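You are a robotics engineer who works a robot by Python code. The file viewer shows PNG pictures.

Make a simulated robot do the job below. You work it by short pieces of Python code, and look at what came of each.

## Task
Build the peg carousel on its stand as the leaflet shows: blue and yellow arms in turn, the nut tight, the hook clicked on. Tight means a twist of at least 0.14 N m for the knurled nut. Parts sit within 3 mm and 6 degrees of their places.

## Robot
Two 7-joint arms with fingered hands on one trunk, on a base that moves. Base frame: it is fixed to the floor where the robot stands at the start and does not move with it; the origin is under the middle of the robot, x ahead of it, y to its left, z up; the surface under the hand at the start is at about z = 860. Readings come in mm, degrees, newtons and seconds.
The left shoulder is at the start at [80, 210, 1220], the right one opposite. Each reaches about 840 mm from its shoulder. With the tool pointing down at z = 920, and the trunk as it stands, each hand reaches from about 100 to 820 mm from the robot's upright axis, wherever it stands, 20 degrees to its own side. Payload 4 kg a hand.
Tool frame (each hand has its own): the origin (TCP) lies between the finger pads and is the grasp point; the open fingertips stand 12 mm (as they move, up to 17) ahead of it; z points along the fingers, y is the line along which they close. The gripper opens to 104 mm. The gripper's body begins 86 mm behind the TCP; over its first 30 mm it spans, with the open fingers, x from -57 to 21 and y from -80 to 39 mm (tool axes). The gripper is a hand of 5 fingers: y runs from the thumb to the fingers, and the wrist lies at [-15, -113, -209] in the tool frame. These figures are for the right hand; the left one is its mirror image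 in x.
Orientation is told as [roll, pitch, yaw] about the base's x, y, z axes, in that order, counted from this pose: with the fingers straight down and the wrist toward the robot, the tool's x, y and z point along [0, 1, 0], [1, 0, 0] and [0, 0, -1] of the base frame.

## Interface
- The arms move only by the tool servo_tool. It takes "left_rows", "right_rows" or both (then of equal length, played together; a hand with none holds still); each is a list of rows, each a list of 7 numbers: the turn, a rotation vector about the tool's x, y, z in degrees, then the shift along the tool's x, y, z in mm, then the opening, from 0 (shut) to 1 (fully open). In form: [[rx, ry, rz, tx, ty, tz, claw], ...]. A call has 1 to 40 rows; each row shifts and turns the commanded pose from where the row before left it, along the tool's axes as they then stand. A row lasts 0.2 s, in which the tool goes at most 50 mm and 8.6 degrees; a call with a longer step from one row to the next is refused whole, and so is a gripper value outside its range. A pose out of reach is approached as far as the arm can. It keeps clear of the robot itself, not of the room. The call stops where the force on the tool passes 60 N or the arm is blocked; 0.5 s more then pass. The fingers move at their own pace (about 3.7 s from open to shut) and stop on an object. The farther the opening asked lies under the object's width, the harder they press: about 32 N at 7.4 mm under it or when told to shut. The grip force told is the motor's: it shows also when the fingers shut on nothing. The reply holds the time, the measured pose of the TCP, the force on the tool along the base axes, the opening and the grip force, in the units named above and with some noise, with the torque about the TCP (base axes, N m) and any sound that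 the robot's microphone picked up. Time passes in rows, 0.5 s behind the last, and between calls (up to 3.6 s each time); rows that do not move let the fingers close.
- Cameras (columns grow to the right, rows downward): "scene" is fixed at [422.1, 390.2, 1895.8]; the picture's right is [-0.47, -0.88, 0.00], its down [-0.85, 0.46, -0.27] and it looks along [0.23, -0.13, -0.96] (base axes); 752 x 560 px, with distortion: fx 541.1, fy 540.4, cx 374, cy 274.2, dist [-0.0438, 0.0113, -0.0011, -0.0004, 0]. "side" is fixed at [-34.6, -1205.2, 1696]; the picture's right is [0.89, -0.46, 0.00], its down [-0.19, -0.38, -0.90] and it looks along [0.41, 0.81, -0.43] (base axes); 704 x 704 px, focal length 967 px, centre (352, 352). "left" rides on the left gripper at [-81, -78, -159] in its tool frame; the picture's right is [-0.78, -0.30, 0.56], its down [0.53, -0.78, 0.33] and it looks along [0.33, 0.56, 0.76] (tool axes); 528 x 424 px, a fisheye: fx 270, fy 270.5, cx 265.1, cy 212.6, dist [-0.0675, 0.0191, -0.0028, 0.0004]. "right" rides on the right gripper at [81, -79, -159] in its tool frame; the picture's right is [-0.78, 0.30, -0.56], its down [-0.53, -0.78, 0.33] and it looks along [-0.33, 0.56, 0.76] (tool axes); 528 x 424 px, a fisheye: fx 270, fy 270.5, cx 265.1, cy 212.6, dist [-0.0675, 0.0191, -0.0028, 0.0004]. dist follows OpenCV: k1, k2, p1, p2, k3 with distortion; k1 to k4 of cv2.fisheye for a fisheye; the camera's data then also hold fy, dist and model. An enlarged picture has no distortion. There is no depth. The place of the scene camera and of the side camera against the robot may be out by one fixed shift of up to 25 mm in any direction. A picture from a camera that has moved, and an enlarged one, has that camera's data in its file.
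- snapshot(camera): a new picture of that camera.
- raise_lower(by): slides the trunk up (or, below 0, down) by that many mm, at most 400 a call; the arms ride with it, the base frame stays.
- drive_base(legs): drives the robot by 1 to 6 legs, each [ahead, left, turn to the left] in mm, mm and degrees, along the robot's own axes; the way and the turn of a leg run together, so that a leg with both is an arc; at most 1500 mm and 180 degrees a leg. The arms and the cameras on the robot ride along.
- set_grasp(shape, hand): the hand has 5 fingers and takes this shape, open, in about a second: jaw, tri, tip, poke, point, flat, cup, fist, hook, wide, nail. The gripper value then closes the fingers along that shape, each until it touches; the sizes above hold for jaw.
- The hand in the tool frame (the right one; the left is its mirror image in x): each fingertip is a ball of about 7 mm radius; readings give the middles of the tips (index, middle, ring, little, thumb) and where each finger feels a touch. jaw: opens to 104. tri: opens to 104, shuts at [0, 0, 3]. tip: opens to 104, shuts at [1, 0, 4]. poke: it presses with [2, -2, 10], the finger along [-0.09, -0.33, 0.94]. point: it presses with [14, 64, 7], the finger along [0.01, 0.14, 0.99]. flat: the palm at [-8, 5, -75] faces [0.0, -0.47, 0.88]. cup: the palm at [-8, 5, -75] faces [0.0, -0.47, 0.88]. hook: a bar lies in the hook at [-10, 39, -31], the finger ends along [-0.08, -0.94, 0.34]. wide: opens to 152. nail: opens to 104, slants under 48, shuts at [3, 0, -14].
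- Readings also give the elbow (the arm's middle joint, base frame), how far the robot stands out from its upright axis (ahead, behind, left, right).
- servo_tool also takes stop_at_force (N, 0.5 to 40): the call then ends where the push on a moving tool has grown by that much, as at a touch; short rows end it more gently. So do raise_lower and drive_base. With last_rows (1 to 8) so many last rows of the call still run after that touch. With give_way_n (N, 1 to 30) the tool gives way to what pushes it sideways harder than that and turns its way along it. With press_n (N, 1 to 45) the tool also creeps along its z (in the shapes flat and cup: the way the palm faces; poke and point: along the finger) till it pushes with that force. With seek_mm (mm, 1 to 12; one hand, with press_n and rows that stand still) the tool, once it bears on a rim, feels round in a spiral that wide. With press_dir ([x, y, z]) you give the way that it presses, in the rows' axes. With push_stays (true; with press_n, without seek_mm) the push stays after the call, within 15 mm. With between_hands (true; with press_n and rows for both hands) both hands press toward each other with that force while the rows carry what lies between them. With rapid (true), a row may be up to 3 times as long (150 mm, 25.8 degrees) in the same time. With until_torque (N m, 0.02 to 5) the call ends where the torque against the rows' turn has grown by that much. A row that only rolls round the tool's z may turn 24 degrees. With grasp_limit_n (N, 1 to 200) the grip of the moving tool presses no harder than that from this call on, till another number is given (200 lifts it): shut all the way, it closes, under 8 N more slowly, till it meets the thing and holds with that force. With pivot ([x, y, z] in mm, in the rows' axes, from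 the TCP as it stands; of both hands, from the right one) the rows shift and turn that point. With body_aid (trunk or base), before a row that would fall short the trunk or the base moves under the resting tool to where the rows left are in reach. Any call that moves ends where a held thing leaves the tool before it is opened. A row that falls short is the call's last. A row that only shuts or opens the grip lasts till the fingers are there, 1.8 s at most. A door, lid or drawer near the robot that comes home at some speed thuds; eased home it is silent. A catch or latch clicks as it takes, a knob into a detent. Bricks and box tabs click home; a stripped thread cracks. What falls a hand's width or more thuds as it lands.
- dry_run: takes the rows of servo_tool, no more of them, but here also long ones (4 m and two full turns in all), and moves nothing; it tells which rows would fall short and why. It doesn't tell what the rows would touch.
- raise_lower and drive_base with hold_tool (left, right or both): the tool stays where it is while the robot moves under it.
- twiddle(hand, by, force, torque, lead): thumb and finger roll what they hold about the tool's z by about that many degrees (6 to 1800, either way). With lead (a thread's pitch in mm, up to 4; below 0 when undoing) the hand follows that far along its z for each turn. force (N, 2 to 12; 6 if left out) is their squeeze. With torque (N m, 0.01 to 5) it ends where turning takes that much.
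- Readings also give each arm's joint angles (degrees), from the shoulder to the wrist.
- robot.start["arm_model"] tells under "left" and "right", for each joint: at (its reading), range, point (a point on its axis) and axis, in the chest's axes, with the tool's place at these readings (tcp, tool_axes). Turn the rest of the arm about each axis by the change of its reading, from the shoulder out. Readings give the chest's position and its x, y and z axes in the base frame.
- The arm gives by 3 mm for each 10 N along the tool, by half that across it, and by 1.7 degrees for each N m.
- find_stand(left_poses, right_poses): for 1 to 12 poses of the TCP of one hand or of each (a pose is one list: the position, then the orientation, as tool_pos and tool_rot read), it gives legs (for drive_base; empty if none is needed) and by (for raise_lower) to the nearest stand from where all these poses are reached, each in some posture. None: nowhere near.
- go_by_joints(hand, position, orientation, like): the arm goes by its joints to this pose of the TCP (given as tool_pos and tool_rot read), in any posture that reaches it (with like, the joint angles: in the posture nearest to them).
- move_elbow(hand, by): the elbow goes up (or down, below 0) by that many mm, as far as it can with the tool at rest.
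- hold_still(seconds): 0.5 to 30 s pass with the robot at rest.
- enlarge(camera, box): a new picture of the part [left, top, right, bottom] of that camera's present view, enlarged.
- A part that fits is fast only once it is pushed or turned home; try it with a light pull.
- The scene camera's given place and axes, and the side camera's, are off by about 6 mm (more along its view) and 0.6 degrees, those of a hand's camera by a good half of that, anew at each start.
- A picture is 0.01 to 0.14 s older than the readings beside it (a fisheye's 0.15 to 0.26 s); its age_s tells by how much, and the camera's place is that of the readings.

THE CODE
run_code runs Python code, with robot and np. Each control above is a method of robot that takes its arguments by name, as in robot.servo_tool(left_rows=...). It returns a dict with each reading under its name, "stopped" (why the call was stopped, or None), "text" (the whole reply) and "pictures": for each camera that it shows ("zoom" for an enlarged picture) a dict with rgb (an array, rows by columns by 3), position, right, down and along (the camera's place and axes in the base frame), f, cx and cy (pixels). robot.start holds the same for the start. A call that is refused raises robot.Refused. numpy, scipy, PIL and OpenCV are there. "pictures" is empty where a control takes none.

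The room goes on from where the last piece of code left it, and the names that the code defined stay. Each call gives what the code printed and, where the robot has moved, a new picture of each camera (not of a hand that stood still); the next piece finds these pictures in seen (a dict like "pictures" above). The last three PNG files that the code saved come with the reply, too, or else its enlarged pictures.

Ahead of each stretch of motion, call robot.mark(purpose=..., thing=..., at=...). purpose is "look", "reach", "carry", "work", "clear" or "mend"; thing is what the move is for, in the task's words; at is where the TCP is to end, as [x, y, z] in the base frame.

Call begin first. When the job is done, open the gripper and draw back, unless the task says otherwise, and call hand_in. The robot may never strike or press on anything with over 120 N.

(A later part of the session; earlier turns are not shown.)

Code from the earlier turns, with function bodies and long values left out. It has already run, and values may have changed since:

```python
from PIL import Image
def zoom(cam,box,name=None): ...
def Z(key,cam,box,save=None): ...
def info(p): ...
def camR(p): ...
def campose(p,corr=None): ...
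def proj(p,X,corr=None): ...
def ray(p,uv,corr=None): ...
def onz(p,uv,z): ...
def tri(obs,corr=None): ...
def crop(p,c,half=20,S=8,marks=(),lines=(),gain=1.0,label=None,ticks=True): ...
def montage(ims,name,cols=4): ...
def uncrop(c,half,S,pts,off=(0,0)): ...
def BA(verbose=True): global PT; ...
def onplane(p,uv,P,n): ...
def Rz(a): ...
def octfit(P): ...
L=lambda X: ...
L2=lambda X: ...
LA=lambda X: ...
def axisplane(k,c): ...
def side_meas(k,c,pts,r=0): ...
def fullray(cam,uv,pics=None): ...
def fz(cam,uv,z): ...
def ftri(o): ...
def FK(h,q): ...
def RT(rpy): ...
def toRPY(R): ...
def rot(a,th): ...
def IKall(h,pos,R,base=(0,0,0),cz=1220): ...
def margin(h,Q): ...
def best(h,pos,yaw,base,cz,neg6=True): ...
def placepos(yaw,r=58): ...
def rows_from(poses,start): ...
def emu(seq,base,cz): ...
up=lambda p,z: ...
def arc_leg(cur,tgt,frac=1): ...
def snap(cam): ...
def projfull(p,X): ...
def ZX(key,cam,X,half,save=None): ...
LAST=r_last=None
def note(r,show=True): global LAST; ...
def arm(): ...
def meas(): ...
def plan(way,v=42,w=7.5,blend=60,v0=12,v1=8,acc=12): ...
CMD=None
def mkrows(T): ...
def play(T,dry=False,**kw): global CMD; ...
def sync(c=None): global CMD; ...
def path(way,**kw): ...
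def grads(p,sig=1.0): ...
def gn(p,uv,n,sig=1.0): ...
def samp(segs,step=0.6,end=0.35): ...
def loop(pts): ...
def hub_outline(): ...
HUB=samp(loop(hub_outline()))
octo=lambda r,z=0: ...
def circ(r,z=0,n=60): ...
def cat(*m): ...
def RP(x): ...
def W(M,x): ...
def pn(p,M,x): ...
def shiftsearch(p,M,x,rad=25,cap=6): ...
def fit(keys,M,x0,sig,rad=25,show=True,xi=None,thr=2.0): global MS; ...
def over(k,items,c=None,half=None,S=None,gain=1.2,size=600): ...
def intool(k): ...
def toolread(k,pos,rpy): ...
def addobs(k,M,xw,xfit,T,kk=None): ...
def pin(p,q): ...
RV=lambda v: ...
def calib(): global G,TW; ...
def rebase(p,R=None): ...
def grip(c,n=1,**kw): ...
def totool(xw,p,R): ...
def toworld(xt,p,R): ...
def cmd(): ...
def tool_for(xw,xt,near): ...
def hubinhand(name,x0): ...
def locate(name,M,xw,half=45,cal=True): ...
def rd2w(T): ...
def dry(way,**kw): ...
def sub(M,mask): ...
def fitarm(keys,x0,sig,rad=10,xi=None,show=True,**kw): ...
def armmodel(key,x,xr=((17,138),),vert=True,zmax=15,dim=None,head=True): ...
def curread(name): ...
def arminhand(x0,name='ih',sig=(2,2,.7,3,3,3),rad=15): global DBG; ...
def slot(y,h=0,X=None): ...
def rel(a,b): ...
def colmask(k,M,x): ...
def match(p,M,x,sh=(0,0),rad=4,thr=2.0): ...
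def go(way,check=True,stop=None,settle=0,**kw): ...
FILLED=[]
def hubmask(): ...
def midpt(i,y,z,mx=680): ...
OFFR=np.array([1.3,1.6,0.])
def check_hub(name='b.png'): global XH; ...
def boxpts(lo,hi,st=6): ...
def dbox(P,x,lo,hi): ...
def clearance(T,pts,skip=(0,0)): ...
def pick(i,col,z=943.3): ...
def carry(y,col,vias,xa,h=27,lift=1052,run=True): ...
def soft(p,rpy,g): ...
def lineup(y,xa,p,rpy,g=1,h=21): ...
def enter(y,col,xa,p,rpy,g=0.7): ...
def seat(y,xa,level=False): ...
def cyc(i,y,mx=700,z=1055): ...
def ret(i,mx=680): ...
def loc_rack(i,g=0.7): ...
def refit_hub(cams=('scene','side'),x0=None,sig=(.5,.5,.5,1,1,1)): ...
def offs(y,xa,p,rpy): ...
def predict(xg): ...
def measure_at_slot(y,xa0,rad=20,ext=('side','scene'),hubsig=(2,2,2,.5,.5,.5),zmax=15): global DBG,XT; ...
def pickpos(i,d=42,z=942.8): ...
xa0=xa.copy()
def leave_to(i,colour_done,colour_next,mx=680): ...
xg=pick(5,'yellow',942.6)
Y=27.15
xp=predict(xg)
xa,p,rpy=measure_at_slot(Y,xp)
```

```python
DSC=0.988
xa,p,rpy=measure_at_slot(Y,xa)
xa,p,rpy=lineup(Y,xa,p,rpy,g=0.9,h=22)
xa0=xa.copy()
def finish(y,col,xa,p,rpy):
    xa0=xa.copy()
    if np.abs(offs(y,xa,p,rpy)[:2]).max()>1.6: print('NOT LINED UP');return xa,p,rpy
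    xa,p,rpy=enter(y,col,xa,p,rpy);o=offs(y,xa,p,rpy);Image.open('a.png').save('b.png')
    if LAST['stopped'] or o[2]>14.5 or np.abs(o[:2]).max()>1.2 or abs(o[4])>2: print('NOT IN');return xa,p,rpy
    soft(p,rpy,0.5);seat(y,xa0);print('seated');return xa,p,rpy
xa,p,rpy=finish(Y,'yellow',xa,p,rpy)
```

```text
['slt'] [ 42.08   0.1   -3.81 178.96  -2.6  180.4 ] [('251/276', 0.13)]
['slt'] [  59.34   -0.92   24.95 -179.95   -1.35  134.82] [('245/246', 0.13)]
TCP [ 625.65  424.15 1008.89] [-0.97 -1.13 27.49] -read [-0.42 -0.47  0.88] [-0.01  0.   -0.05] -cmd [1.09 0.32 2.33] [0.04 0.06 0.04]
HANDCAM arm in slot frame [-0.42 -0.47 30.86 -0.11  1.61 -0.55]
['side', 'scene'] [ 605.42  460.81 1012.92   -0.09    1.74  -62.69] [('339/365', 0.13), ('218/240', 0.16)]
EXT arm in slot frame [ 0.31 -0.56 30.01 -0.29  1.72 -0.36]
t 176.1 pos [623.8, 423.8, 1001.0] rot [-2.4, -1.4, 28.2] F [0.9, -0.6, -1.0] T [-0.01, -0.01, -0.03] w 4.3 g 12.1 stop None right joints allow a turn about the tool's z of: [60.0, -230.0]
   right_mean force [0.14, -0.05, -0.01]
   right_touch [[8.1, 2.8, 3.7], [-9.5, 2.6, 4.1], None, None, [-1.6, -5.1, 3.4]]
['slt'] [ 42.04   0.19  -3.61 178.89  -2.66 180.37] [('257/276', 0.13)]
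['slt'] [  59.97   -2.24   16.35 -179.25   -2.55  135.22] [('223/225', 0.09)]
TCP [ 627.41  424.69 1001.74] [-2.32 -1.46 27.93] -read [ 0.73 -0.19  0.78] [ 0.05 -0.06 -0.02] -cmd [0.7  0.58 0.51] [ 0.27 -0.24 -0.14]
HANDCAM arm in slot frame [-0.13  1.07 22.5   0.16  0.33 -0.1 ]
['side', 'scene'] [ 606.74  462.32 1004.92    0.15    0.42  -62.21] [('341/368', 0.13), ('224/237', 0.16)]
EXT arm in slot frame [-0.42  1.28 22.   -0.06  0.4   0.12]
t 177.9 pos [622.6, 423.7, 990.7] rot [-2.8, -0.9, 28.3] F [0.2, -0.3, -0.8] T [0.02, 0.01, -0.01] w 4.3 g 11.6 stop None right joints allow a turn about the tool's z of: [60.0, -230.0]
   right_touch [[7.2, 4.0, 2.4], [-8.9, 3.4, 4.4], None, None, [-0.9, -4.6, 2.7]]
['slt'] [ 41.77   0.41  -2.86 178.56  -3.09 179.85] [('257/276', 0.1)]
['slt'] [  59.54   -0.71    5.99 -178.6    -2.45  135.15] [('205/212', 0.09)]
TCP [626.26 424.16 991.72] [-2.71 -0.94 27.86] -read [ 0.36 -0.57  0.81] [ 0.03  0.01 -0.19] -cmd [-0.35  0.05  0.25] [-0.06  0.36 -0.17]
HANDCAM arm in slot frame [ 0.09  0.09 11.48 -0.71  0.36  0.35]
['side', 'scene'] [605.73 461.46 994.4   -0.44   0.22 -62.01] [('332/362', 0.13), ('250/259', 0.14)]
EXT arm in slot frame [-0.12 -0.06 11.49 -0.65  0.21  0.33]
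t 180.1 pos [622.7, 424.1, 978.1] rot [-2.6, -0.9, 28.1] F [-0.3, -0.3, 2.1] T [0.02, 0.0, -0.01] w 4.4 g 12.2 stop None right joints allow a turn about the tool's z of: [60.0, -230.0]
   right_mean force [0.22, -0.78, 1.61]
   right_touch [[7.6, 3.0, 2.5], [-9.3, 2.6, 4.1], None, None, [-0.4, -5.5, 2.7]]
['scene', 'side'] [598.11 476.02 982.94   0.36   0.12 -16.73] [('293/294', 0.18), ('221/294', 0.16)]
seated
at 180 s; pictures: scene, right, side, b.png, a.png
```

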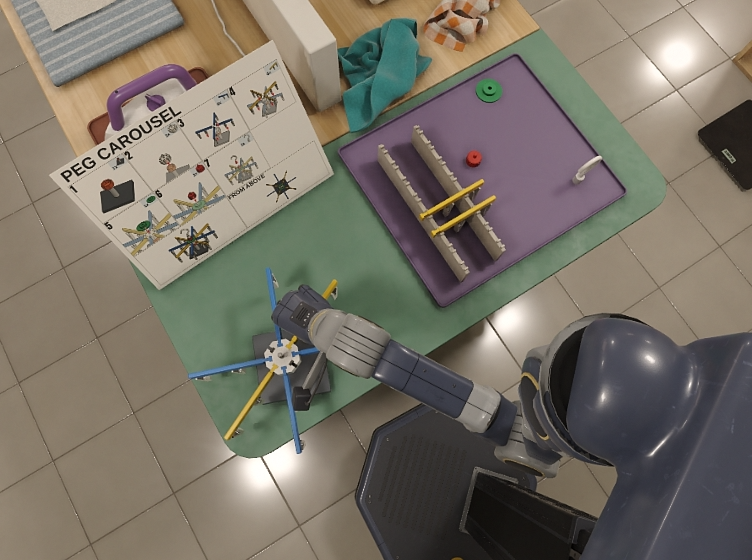

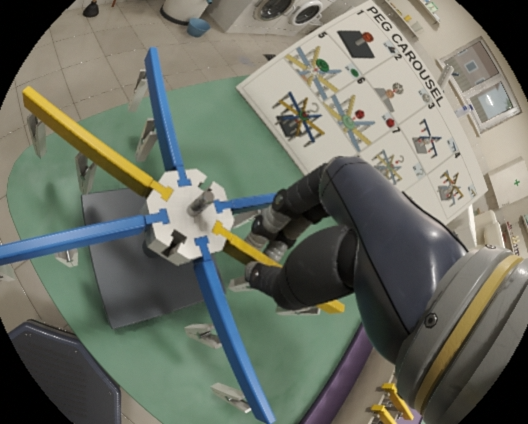

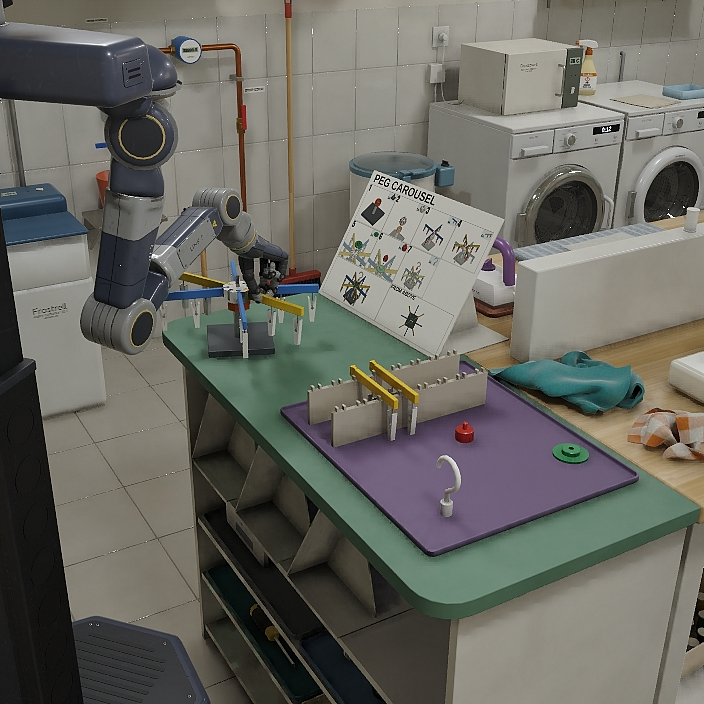

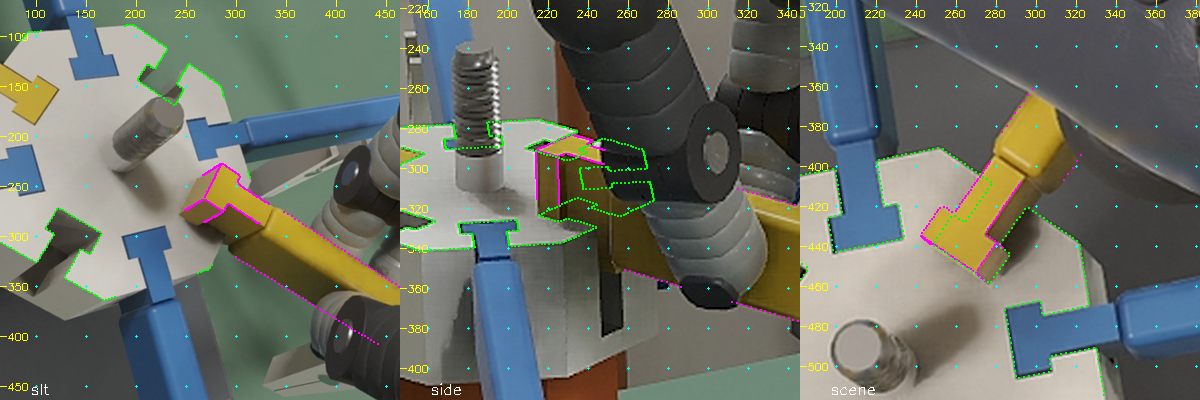

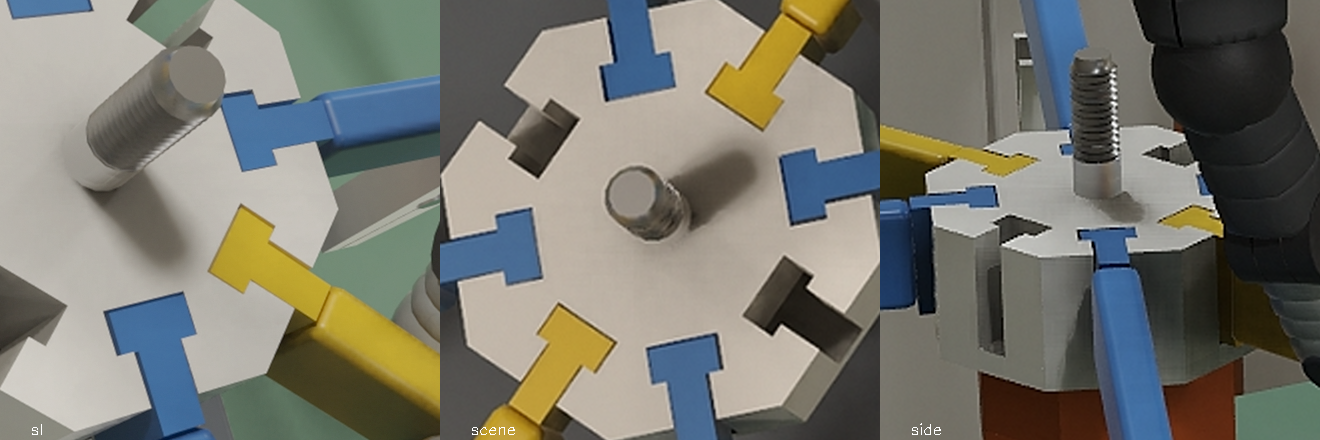

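```python
FILLED.append(Y)
def hubmask(): return np.ones(len(HUB[0]),bool)
res_=[]
for a,b in (((3,-62.85,690,1085),(2,117.15,720,1085)),((3,117.15,720,1085),(2,-62.85,690,1085))):
    res_.append(dry(ret(a[0])+cyc(*a)+cyc(*b)[:-1]));print(a,b,res_[-1][:150])
if res_[0].startswith('every'):
    leave_to(3,'yellow','yellow')
    XH=refit_hub(('scene',),sig=(1,1,.2,.5,.5,1))
    xg=pick(3,'yellow',942.6)
    Y=-62.85;xp=predict(xg);xp[4]=-1.5;print(xp)
    carry(Y,'yellow',[(670,290,1088,-28)],xp,h=28)
    XH=refit_hub()
    xa,p,rpy=measure_at_slot(Y,xp)
```

```text
(3, -62.85, 690, 1085) (2, 117.15, 720, 1085) right hand would fall short: row 15, 16, 17 (row 15: joint 1, 2 at its end (1 is at the shoulder); short by 69.0 mm and 17.0 degrees; another posture 
(3, 117.15, 720, 1085) (2, -62.85, 690, 1085) every row is in reach
at 180 s; pictures: scene, side
```

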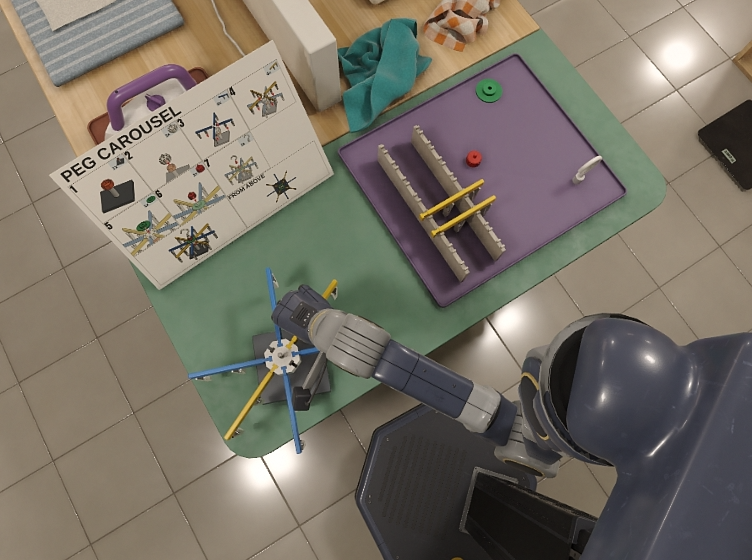

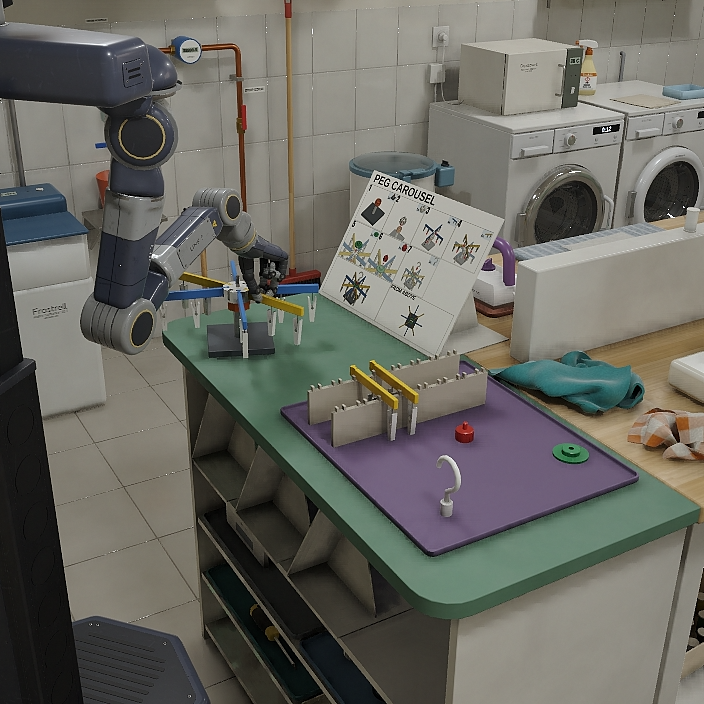

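```python
leave_to(3,'yellow','yellow')
XH=refit_hub(('scene',),sig=(1,1,.2,.5,.5,1))
xg=pick(3,'yellow',942.6)
Y=117.15;xp=predict(xg);xp[4]=-1.5;print(xp)
carry(Y,'yellow',[(715,330,1092,65)],xp,h=28)
XH=refit_hub()
xa,p,rpy=measure_at_slot(Y,xp)
```

```text
t 181.6 pos [622.9, 423.7, 976.0] rot [-2.7, -0.9, 28.2] F [-0.1, 0.2, 0.4] T [0.0, -0.02, 0.0] w 13.5 g 0.0 stop None right joints allow a turn about the tool's z of: [60.0, -230.0]
   right_mean force [0.2, -0.26, 0.65]
t 185.0 pos [717.4, 92.1, 965.3] rot [-0.1, -0.1, 3.4] F [1.7, -0.6, -0.2] T [0.01, -0.02, -0.01] w 13.6 g 0.1 stop None right joints allow a turn about the tool's z of: [110.0, -190.0]
   right_mean force [0.05, -0.26, -0.08]
q [86.1, 3.6, -14.1, 103.1, 19.3, -74.3, -30.2] elbow [351.6, 197.4, 1068.8] chest [152.8, 293.4, 1369.5] tips [[8.0, 13.9, 4.2], [-9.0, 14.0, 4.9], [-25.0, -7.5, -56.4], [-37.1, -7.2, -62.1], [-0.3, -14.9, 2.6]]
['rkt'] [  43.32   -0.63   21.73  179.93   -0.31 -179.87] [('396/412', 0.21)]
TCP [717.78  92.43 967.78] [-0.22 -0.07  3.14] -read [-0.77 -0.23  3.11] -cmd [ 0.76 -1.2   3.78]
['scene'] [598.07 476.12 983.     0.48  -0.47 -16.63] [('663/664', 0.16)]
t 186.7 pos [715.6, 91.4, 942.2] rot [-0.1, -0.1, 3.4] F [0.0, 0.3, -0.3] T [-0.01, 0.05, -0.02] w 13.6 g 0.1 stop None right joints allow a turn about the tool's z of: [120.0, -180.0]
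t 188.0 pos [715.6, 91.5, 942.3] rot [-0.1, -0.1, 3.4] F [1.0, 0.1, 0.8] T [-0.02, 0.02, 0.01] w 2.5 g 12.0 stop None right joints allow a turn about the tool's z of: [120.0, -180.0]
   right_mean force [-0.1, -0.09, 0.12]
   right_touch [[7.4, 3.0, 4.5], [-9.9, 3.3, 4.0], None, None, [0.9, -4.9, 3.2]]
['iht'] [ 42.53   1.09  -3.17 177.11  -0.52 180.14] [('239/276', 0.14)]
[ 42.94   0.44  -5.5  177.11  -1.5  180.14]
25 {'hub': (8, 25.0), 'stud': (10, 23.5), 'placed-17': (28, 24.75), 'placed162': (9, 24.75), 'placed-107': (27, 24.75), 'placed72': (10, 24.75), 'placed207': (17, 25.0), 'placed27': (19, 24.75), 'rack2': (26, 3.0), 'rail': (13, 4.25)}
t 194.0 pos [647.5, 504.0, 1004.5] rot [-1.9, -2.9, 118.7] F [-0.2, -0.3, 0.1] T [0.0, -0.01, 0.04] w 3.1 g 12.0 stop None right joints allow a turn about the tool's z of: [160.0, -130.0]
   right_mean force [0.04, 0.24, -0.37]
   right_touch [[8.0, 2.7, 3.8], [-9.6, 3.2, 4.1], None, None, [0.2, -4.9, 3.1]]
q [43.2, 34.7, -42.3, 78.8, 60.9, -89.7, -69.7] elbow [513.6, 190.7, 1114.9] chest [153.7, 293.8, 1369.3] tips [[8.2, 7.8, 3.7], [-8.7, 8.0, 3.7], [-25.6, -4.3, -65.2], [-37.1, -5.9, -70.5], [0.1, -8.8, 2.6]]
['scene', 'side'] [598.16 476.17 982.47   0.69  -0.73 -16.64] [('630/664', 0.19), ('59/664', 0.94)]
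['slt'] [ 42.32   0.79  -5.72 178.3   -1.97 181.64] [('250/276', 0.22)]
['slt'] [  61.59   -0.75   19.68  176.56    0.55 -135.01] [('592/614', 0.23)]
TCP [ 651.49  504.66 1005.4 ] [ -3.05  -2.79 118.47] -read [ 0.9  -0.59  1.  ] [-1.03  0.14 -0.  ] -cmd [ 2.68 -0.16 -2.22] [-0.87  0.1  -0.08]
HANDCAM arm in slot frame [ 1.15 -0.76 27.83  1.18  0.01 -1.59]
['scene'] [ 613.98  484.49 1010.58    0.52   -0.97   26.95] [('203/215', 0.2)]
EXT arm in slot frame [ 1.64 -0.2  27.79  0.52  0.03 -1.42]
at 194 s; pictures: scene, right, side, a.png
```

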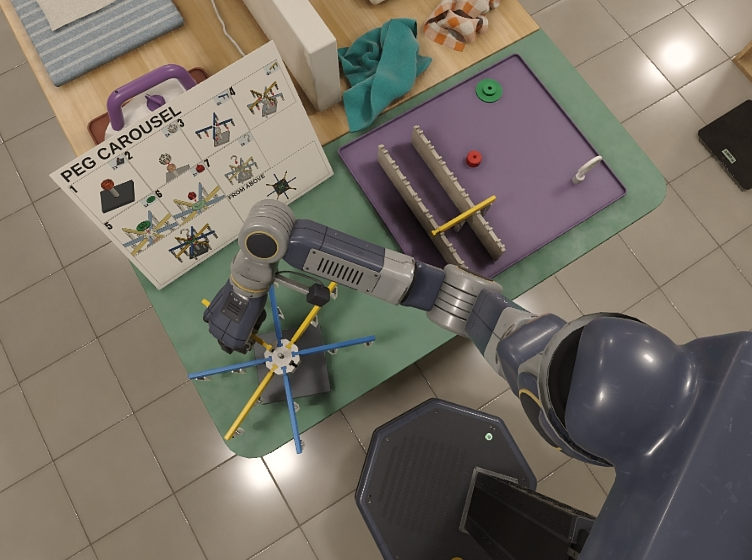

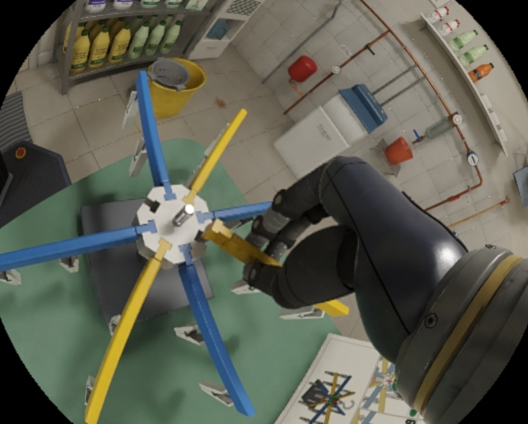

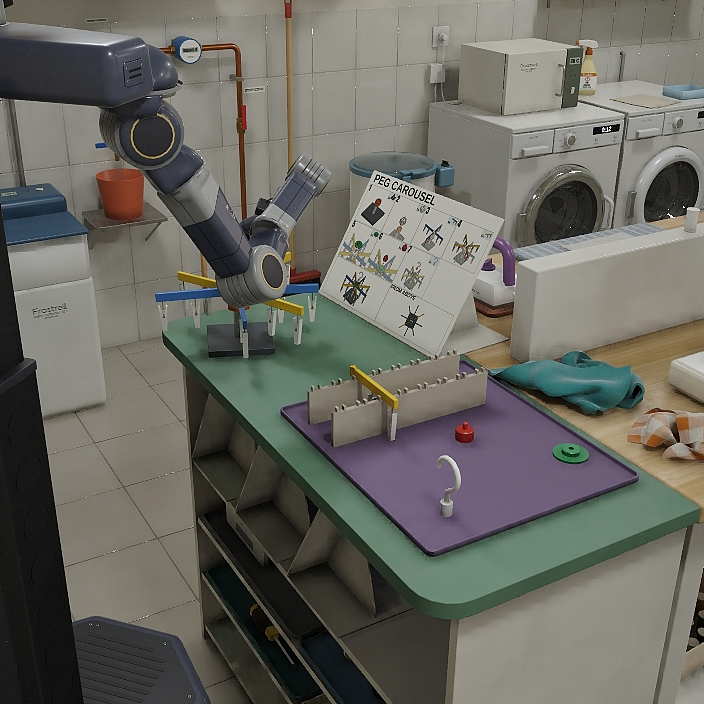

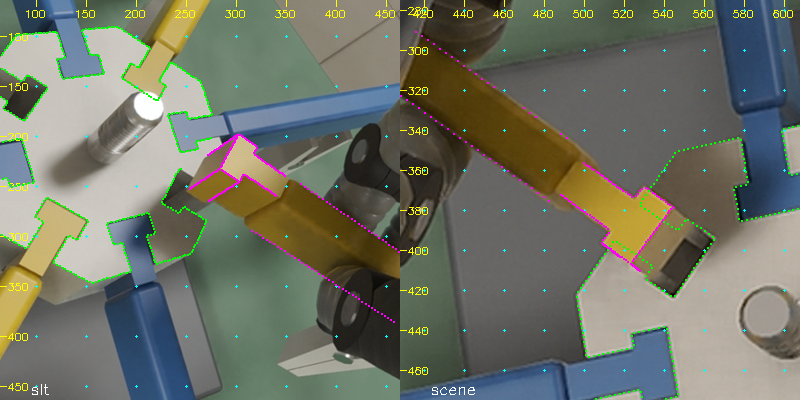

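```python
def level_hub(): return refit_hub(('scene',),x0=np.r_[XH[:2],982.9,0.15,-0.05,XH[5]],sig=(1,1,.02,.02,.02,1))
XH=level_hub()
xa,p,rpy=measure_at_slot(Y,xa)
xa,p,rpy=lineup(Y,xa,p,rpy,g=0.9,h=22)
xa,p,rpy=finish(Y,'yellow',xa,p,rpy)
```

```text
['scene'] [598.09 476.13 982.9    0.15  -0.05 -16.63] [('630/664', 0.2)]
['slt'] [ 42.31   0.81  -5.69 178.29  -1.98 181.64] [('250/276', 0.22)]
['slt'] [  61.59   -0.75   19.67  176.51    0.49 -135.03] [('594/615', 0.23)]
TCP [ 651.71  504.74 1005.  ] [ -2.26  -2.89 118.42] -read [ 1.12 -0.51  0.6 ] [-0.25  0.05 -0.05] -cmd [ 2.9  -0.09 -2.62] [-0.08  0.01 -0.13]
HANDCAM arm in slot frame [ 1.12 -0.75 27.83  1.17 -0.06 -1.6 ]
['scene'] [ 613.96  484.48 1010.7     0.54   -0.19   26.94] [('207/218', 0.18)]
EXT arm in slot frame [ 1.27 -0.16 27.75  0.46 -0.04 -1.43]
t 195.3 pos [647.8, 504.0, 999.1] rot [-1.8, -2.0, 120.1] F [-0.2, -0.4, -0.7] T [-0.01, 0.02, -0.01] w 3.1 g 12.0 stop None right joints allow a turn about the tool's z of: [160.0, -120.0]
   right_mean force [-0.15, -0.06, -0.11]
   right_touch [[8.6, 3.1, 3.7], [-9.2, 3.6, 4.7], None, None, [-0.4, -5.3, 2.7]]
['slt'] [ 42.08   0.16  -5.78 178.44  -2.04 180.86] [('249/276', 0.2)]
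['slt'] [  59.79    0.19   14.83  177.33   -0.13 -133.58] [('552/569', 0.22)]
TCP [649.8  504.93 999.98] [ -2.17  -1.81 119.82] -read [ 0.55 -0.4   1.25] [-0.29  0.1  -0.02] -cmd [-0.03 -0.88  0.88] [ 0.   -0.1  -0.19]
HANDCAM arm in slot frame [-0.21 -1.26 22.96  0.22  0.04  0.58]
['scene'] [ 613.05  483.43 1005.85   -0.26   -0.09   29.21] [('213/226', 0.21)]
EXT arm in slot frame [-0.05 -0.66 22.91 -0.32  0.05  0.84]
t 197.4 pos [646.2, 505.1, 989.5] rot [-2.0, -1.4, 119.6] F [0.0, -0.2, 0.4] T [-0.02, 0.02, 0.0] w 3.1 g 11.6 stop None right joints allow a turn about the tool's z of: [160.0, -120.0]
   right_touch [[8.3, 3.3, 3.1], [-8.8, 3.0, 4.3], None, None, [0.3, -4.6, 3.7]]
['slt'] [ 41.8    0.13  -5.25 178.27  -2.46 180.23] [('251/276', 0.12)]
['slt'] [  59.44   -1.12    4.4   177.51   -0.56 -134.2 ] [('553/572', 0.22)]
TCP [649.31 505.85 989.73] [ -2.32  -1.4  119.19] -read [ 0.48 -0.07  1.03] [-0.2   0.03 -0.09] -cmd [-0.33  0.07  0.69] [-0.11  0.2  -0.04]
HANDCAM arm in slot frame [ 0.03  0.27 12.09 -0.39  0.29  0.59]
['scene'] [612.59 484.58 994.97  -0.45   0.15  29.17] [('226/240', 0.15)]
EXT arm in slot frame [ 0.07  0.56 12.02 -0.52  0.3   0.79]
t 199.6 pos [645.9, 504.3, 976.7] rot [-2.0, -1.4, 119.6] F [-0.5, -0.5, 1.1] T [-0.01, 0.02, 0.01] w 3.1 g 11.8 stop None right joints allow a turn about the tool's z of: [170.0, -120.0]
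   right_mean force [-0.43, 0.49, 0.94]
   right_touch [[7.8, 3.8, 4.4], [-8.0, 3.1, 3.6], None, None, [0.8, -4.5, 2.9]]
['scene', 'side'] [598.03 476.07 983.9    0.09   0.17 -16.69] [('662/664', 0.13), ('59/664', 0.75)]
seated
at 200 s; pictures: scene, right, side, b.png, a.png
```

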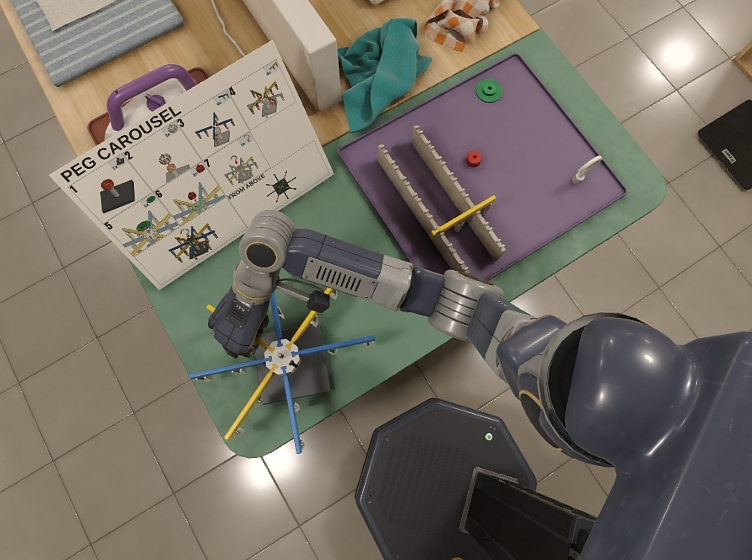

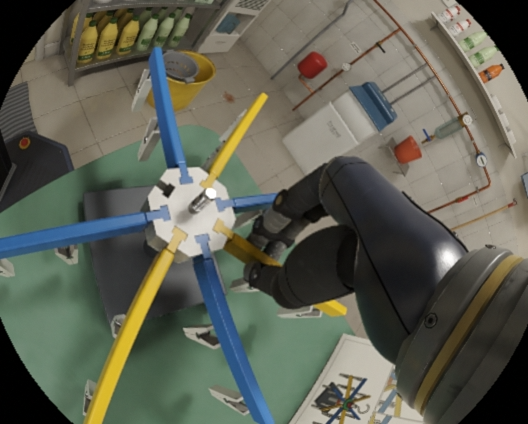

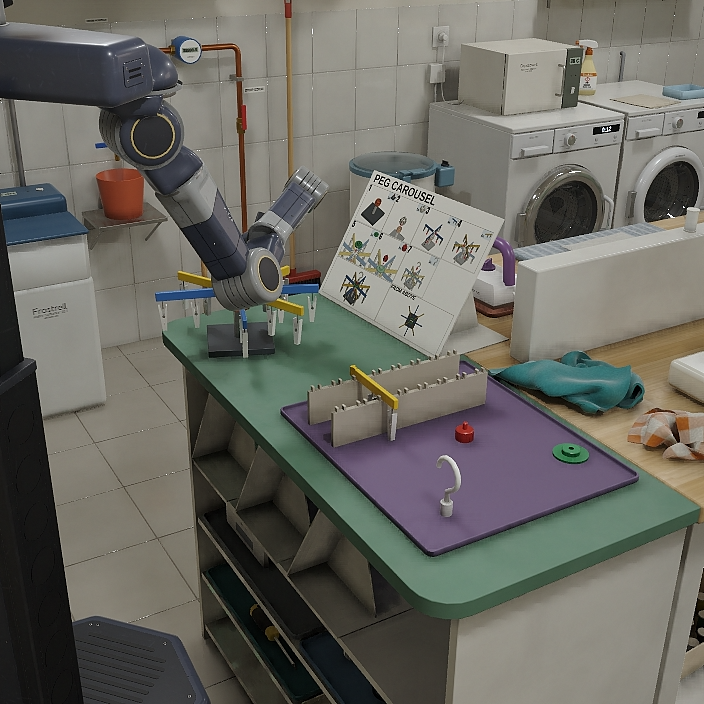

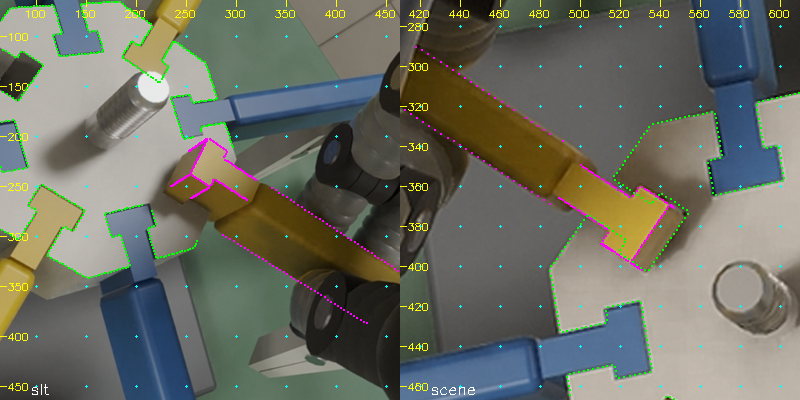

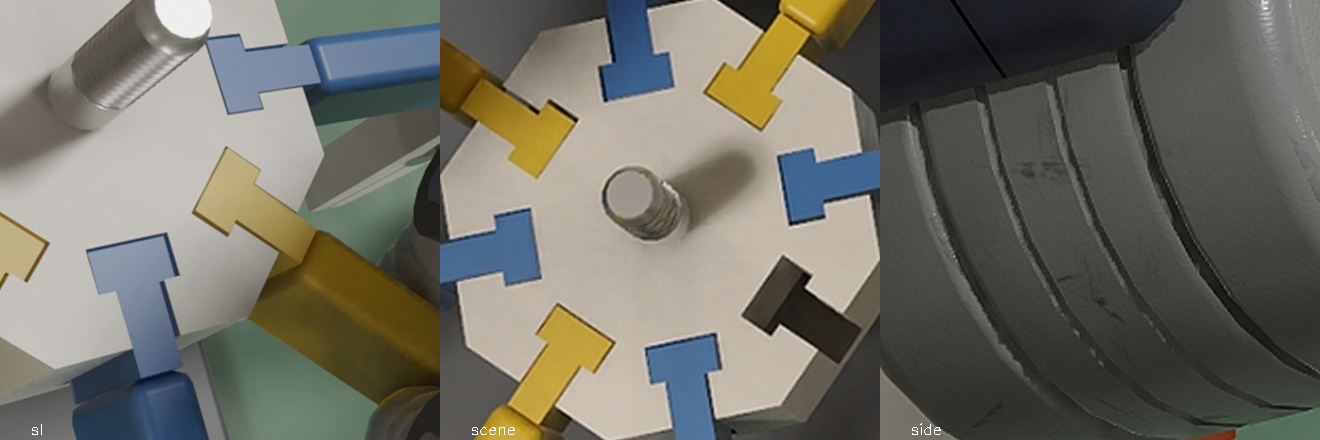

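```python
FILLED.append(Y)
d=dry(ret(2)+cyc(2,-62.85,690,1085)[:-1]);print(d[:150])
if d.startswith('every'):
    leave_to(2,'yellow','yellow')
    XH=level_hub()
    xg=pick(2,'yellow',942.6)
    Y=-62.85;xp=predict(xg);xp[4]=-1.7;print(xp)
    carry(Y,'yellow',[(680,290,1092,-28)],xp,h=28)
    XH=refit_hub()
    xa,p,rpy=measure_at_slot(Y,xp)
```

```text
every row is in reach
t 200.9 pos [646.1, 504.2, 976.5] rot [-2.2, -1.4, 119.5] F [0.3, 0.0, -0.1] T [-0.01, -0.01, 0.01] w 13.9 g 0.0 stop None right joints allow a turn about the tool's z of: [170.0, -120.0]
   right_mean force [-0.12, -0.11, 0.63]
t 205.7 pos [677.5, 90.4, 961.4] rot [0.0, 0.4, 3.6] F [-0.1, 0.2, -0.4] T [0.02, 0.0, 0.01] w 13.8 g 0.0 stop None right joints allow a turn about the tool's z of: [110.0, -200.0]
   right_mean force [-0.02, 0.03, 0.16]
q [89.6, -2.9, -12.1, 108.7, 20.8, -75.9, -36.2] elbow [329.4, 220.4, 1070.6] chest [152.4, 292.8, 1368.5] tips [[8.0, 13.5, 4.6], [-9.4, 13.7, 4.6], [-25.4, -7.7, -56.2], [-36.5, -8.5, -62.0], [-0.1, -14.4, 2.1]]
['rkt'] [  42.5    -0.97   17.2  -179.62   -0.27 -179.75] [('200/206', 0.18)]
TCP [679.43  90.75 960.81] [-0.16  0.38  3.26] -read [-0.16 -1.02 -0.54] -cmd [ 2.36 -0.8  -3.19]
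['scene'] [598.   476.06 982.9    0.15  -0.05 -16.79] [('663/664', 0.17)]
t 207.2 pos [675.2, 92.1, 943.4] rot [0.3, 0.1, 3.1] F [0.3, -0.1, -0.1] T [0.01, 0.0, -0.02] w 13.8 g 0.0 stop None right joints allow a turn about the tool's z of: [110.0, -190.0]
t 208.5 pos [675.1, 92.2, 943.2] rot [0.3, 0.1, 3.1] F [-0.4, -0.5, 0.2] T [0.02, 0.02, -0.01] w 4.3 g 12.1 stop None right joints allow a turn about the tool's z of: [110.0, -190.0]
   right_mean force [-0.31, -0.07, -0.1]
   right_touch [[8.1, 4.4, 4.5], [-9.0, 4.1, 2.6], None, None, [-0.1, -3.6, 2.9]]
['iht'] [ 40.39   1.65  -0.92 175.83  -0.25 179.76] [('239/276', 0.13)]
[ 40.83   0.98  -3.27 175.83  -1.7  179.76]
19 {'hub': (7, 19.0), 'stud': (13, 17.0), 'placed-17': (9, 18.75), 'placed-107': (10, 18.75), 'placed207': (21, 18.75), 'placed27': (19, 19.0), 'rail': (14, 4.25)}
t 214.3 pos [543.3, 445.5, 1008.4] rot [-1.4, -4.2, -61.7] F [-0.5, -0.6, 0.6] T [-0.02, -0.03, -0.01] w 3.3 g 12.0 stop None right joints allow a turn about the tool's z of: [100.0, -170.0]
   right_mean force [0.42, 0.02, -0.7]
   right_touch [[9.1, 3.8, 4.2], [-8.8, 4.1, 3.1], None, None, [0.1, -4.2, 3.0]]
q [-75.0, 48.2, 80.3, 88.1, -88.8, -101.7, 92.4] elbow [227.0, 379.3, 1167.9] chest [151.9, 295.1, 1367.8] tips [[9.2, 8.1, 4.1], [-9.5, 9.8, 4.4], [-25.8, -4.9, -64.9], [-37.1, -5.0, -71.2], [-0.7, -9.3, 2.5]]
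['scene', 'side'] [598.01 476.09 982.85   0.02  -0.07 -16.85] [('494/664', 0.17), ('506/664', 0.16)]
['slt'] [ 40.26  -0.62  -1.44 177.26  -1.04 177.36] [('244/276', 0.17)]
['slt'] [  59.62   -3.15   25.27 -176.11   -1.94   44.71] [('611/620', 0.13)]
TCP [ 546.44  447.33 1009.62] [ -1.3   -4.17 -62.03] -read [-0.2   0.4   0.37] [ 0.08  0.04 -0.07] -cmd [ 0.87 -0.04  1.6 ] [ 0.24 -0.06  0.01]
HANDCAM arm in slot frame [ 1.5  -0.55 29.03  1.33 -0.51  2.43]
['side', 'scene'] [ 580.95  466.8  1012.66    1.43   -0.38 -149.84] [('261/281', 0.16), ('119/150', 0.44)]
EXT arm in slot frame [ 2.66  0.16 29.84  1.39 -0.44  2.01]
at 214 s; pictures: scene, right, side, a.png
```

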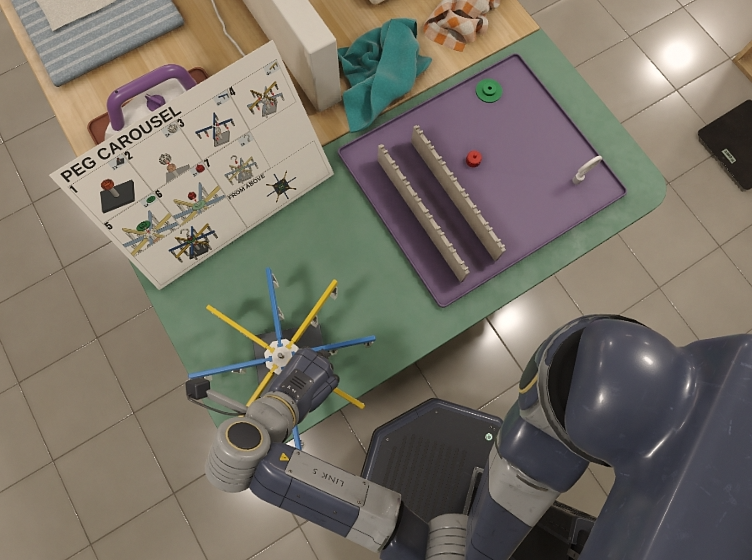

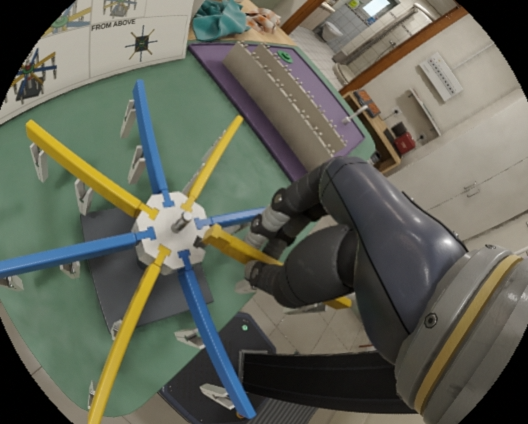

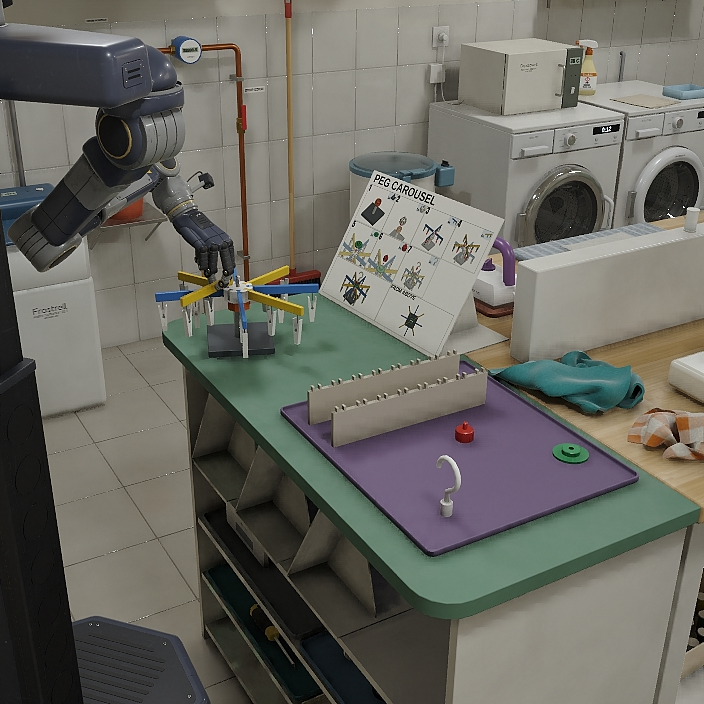

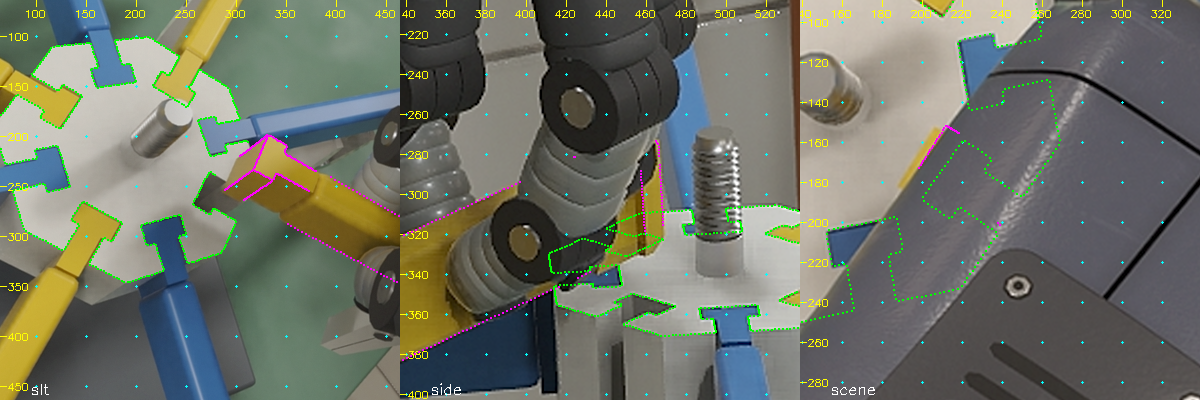

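```python
_m=measure_at_slot
def measure_at_slot(y,xa0,**kw): return _m(y,xa0,ext=('side',),**kw)
xa,p,rpy=measure_at_slot(Y,xa)
xa,p,rpy=lineup(Y,xa,p,rpy,g=0.9,h=22)
xa,p,rpy=finish(Y,'yellow',xa,p,rpy)
```

```text
['slt'] [ 40.27  -0.64  -1.49 177.27  -1.04 177.38] [('245/276', 0.17)]
['slt'] [  59.62   -3.15   25.27 -176.11   -1.94   44.71] [('611/620', 0.13)]
TCP [ 546.44  447.34 1009.62] [ -1.3   -4.16 -62.03] -read [-0.2   0.4   0.37] [ 0.08  0.04 -0.07] -cmd [ 0.87 -0.04  1.6 ] [ 0.24 -0.06  0.01]
HANDCAM arm in slot frame [ 1.48 -0.58 29.08  1.33 -0.51  2.41]
['side'] [ 581.66  468.32 1012.08    1.25   -0.51 -149.6 ] [('257/280', 0.14)]
EXT arm in slot frame [ 1.31 -0.85 29.25  1.21 -0.58  2.25]
t 215.8 pos [543.8, 449.8, 1002.5] rot [-0.7, -2.7, -64.1] F [0.2, 0.4, -0.2] T [-0.02, 0.01, 0.0] w 2.3 g 12.3 stop None right joints allow a turn about the tool's z of: [100.0, -180.0]
   right_mean force [0.34, 0.0, -0.35]
   right_touch [[8.4, 4.0, 4.0], [-8.3, 4.0, 3.7], None, None, [-0.4, -3.5, 2.4]]
['slt'] [ 40.4    0.3   -1.21 178.72  -0.86 179.21] [('247/276', 0.14)]
['slt'] [  57.24   -1.52   19.81 -177.5    -1.2    42.38] [('567/572', 0.16)]
TCP [ 546.86  450.99 1003.43] [ -0.73  -2.69 -64.42] -read [-0.15 -0.32  1.12] [-0.01  0.01 -0.09] -cmd [-0.33  1.89  1.25] [0.11 0.12 0.06]
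HANDCAM arm in slot frame [-0.68 -0.92 23.1   1.37  0.02 -1.78]
['side'] [ 583.62  469.38 1005.89    1.47    0.03 -153.85] [('284/310', 0.13)]
EXT arm in slot frame [-0.9  -0.86 23.06  1.43 -0.04 -2.  ]
t 217.8 pos [544.5, 446.2, 992.7] rot [-0.7, -1.2, -62.6] F [-0.2, 0.5, -0.7] T [0.02, -0.03, 0.02] w 2.3 g 11.5 stop None right joints allow a turn about the tool's z of: [100.0, -180.0]
   right_touch [[9.2, 4.4, 4.8], [-9.6, 3.5, 3.7], None, None, [0.5, -4.2, 2.7]]
['slt'] [ 40.27   0.4   -1.02 179.03  -1.26 179.19] [('249/276', 0.13)]
['slt'] [  57.93   -1.76    9.67 -178.58   -0.34   43.59] [('573/579', 0.16)]
TCP [547.07 448.71 993.22] [ -0.66  -1.3  -63.25] -read [0.06 0.54 0.86] [ 0.05 -0.07 -0.43] -cmd [-0.2  -0.07  0.88] [ 0.12  0.03 -0.61]
HANDCAM arm in slot frame [ 0.35  0.51 12.78  0.29  0.51 -0.58]
['side'] [ 583.45  467.84  995.84    0.33    0.62 -152.32] [('250/272', 0.17)]
EXT arm in slot frame [-0.01  0.41 13.01  0.29  0.55 -0.47]
t 220.0 pos [543.9, 447.1, 978.0] rot [-0.9, -1.0, -62.0] F [0.2, 0.9, -0.2] T [0.01, 0.0, -0.01] w 2.6 g 11.8 stop None right joints allow a turn about the tool's z of: [100.0, -180.0]
   right_mean force [0.16, -0.01, -0.1]
   right_touch [[8.9, 3.7, 4.2], [-9.2, 3.2, 4.7], None, None, [-0.1, -3.7, 4.0]]
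['scene', 'side'] [597.91 475.87 982.84   0.09  -0.1  -16.9 ] [('572/664', 0.18), ('405/664', 0.2)]
seated
at 220 s; pictures: scene, right, side, b.png, a.png
```

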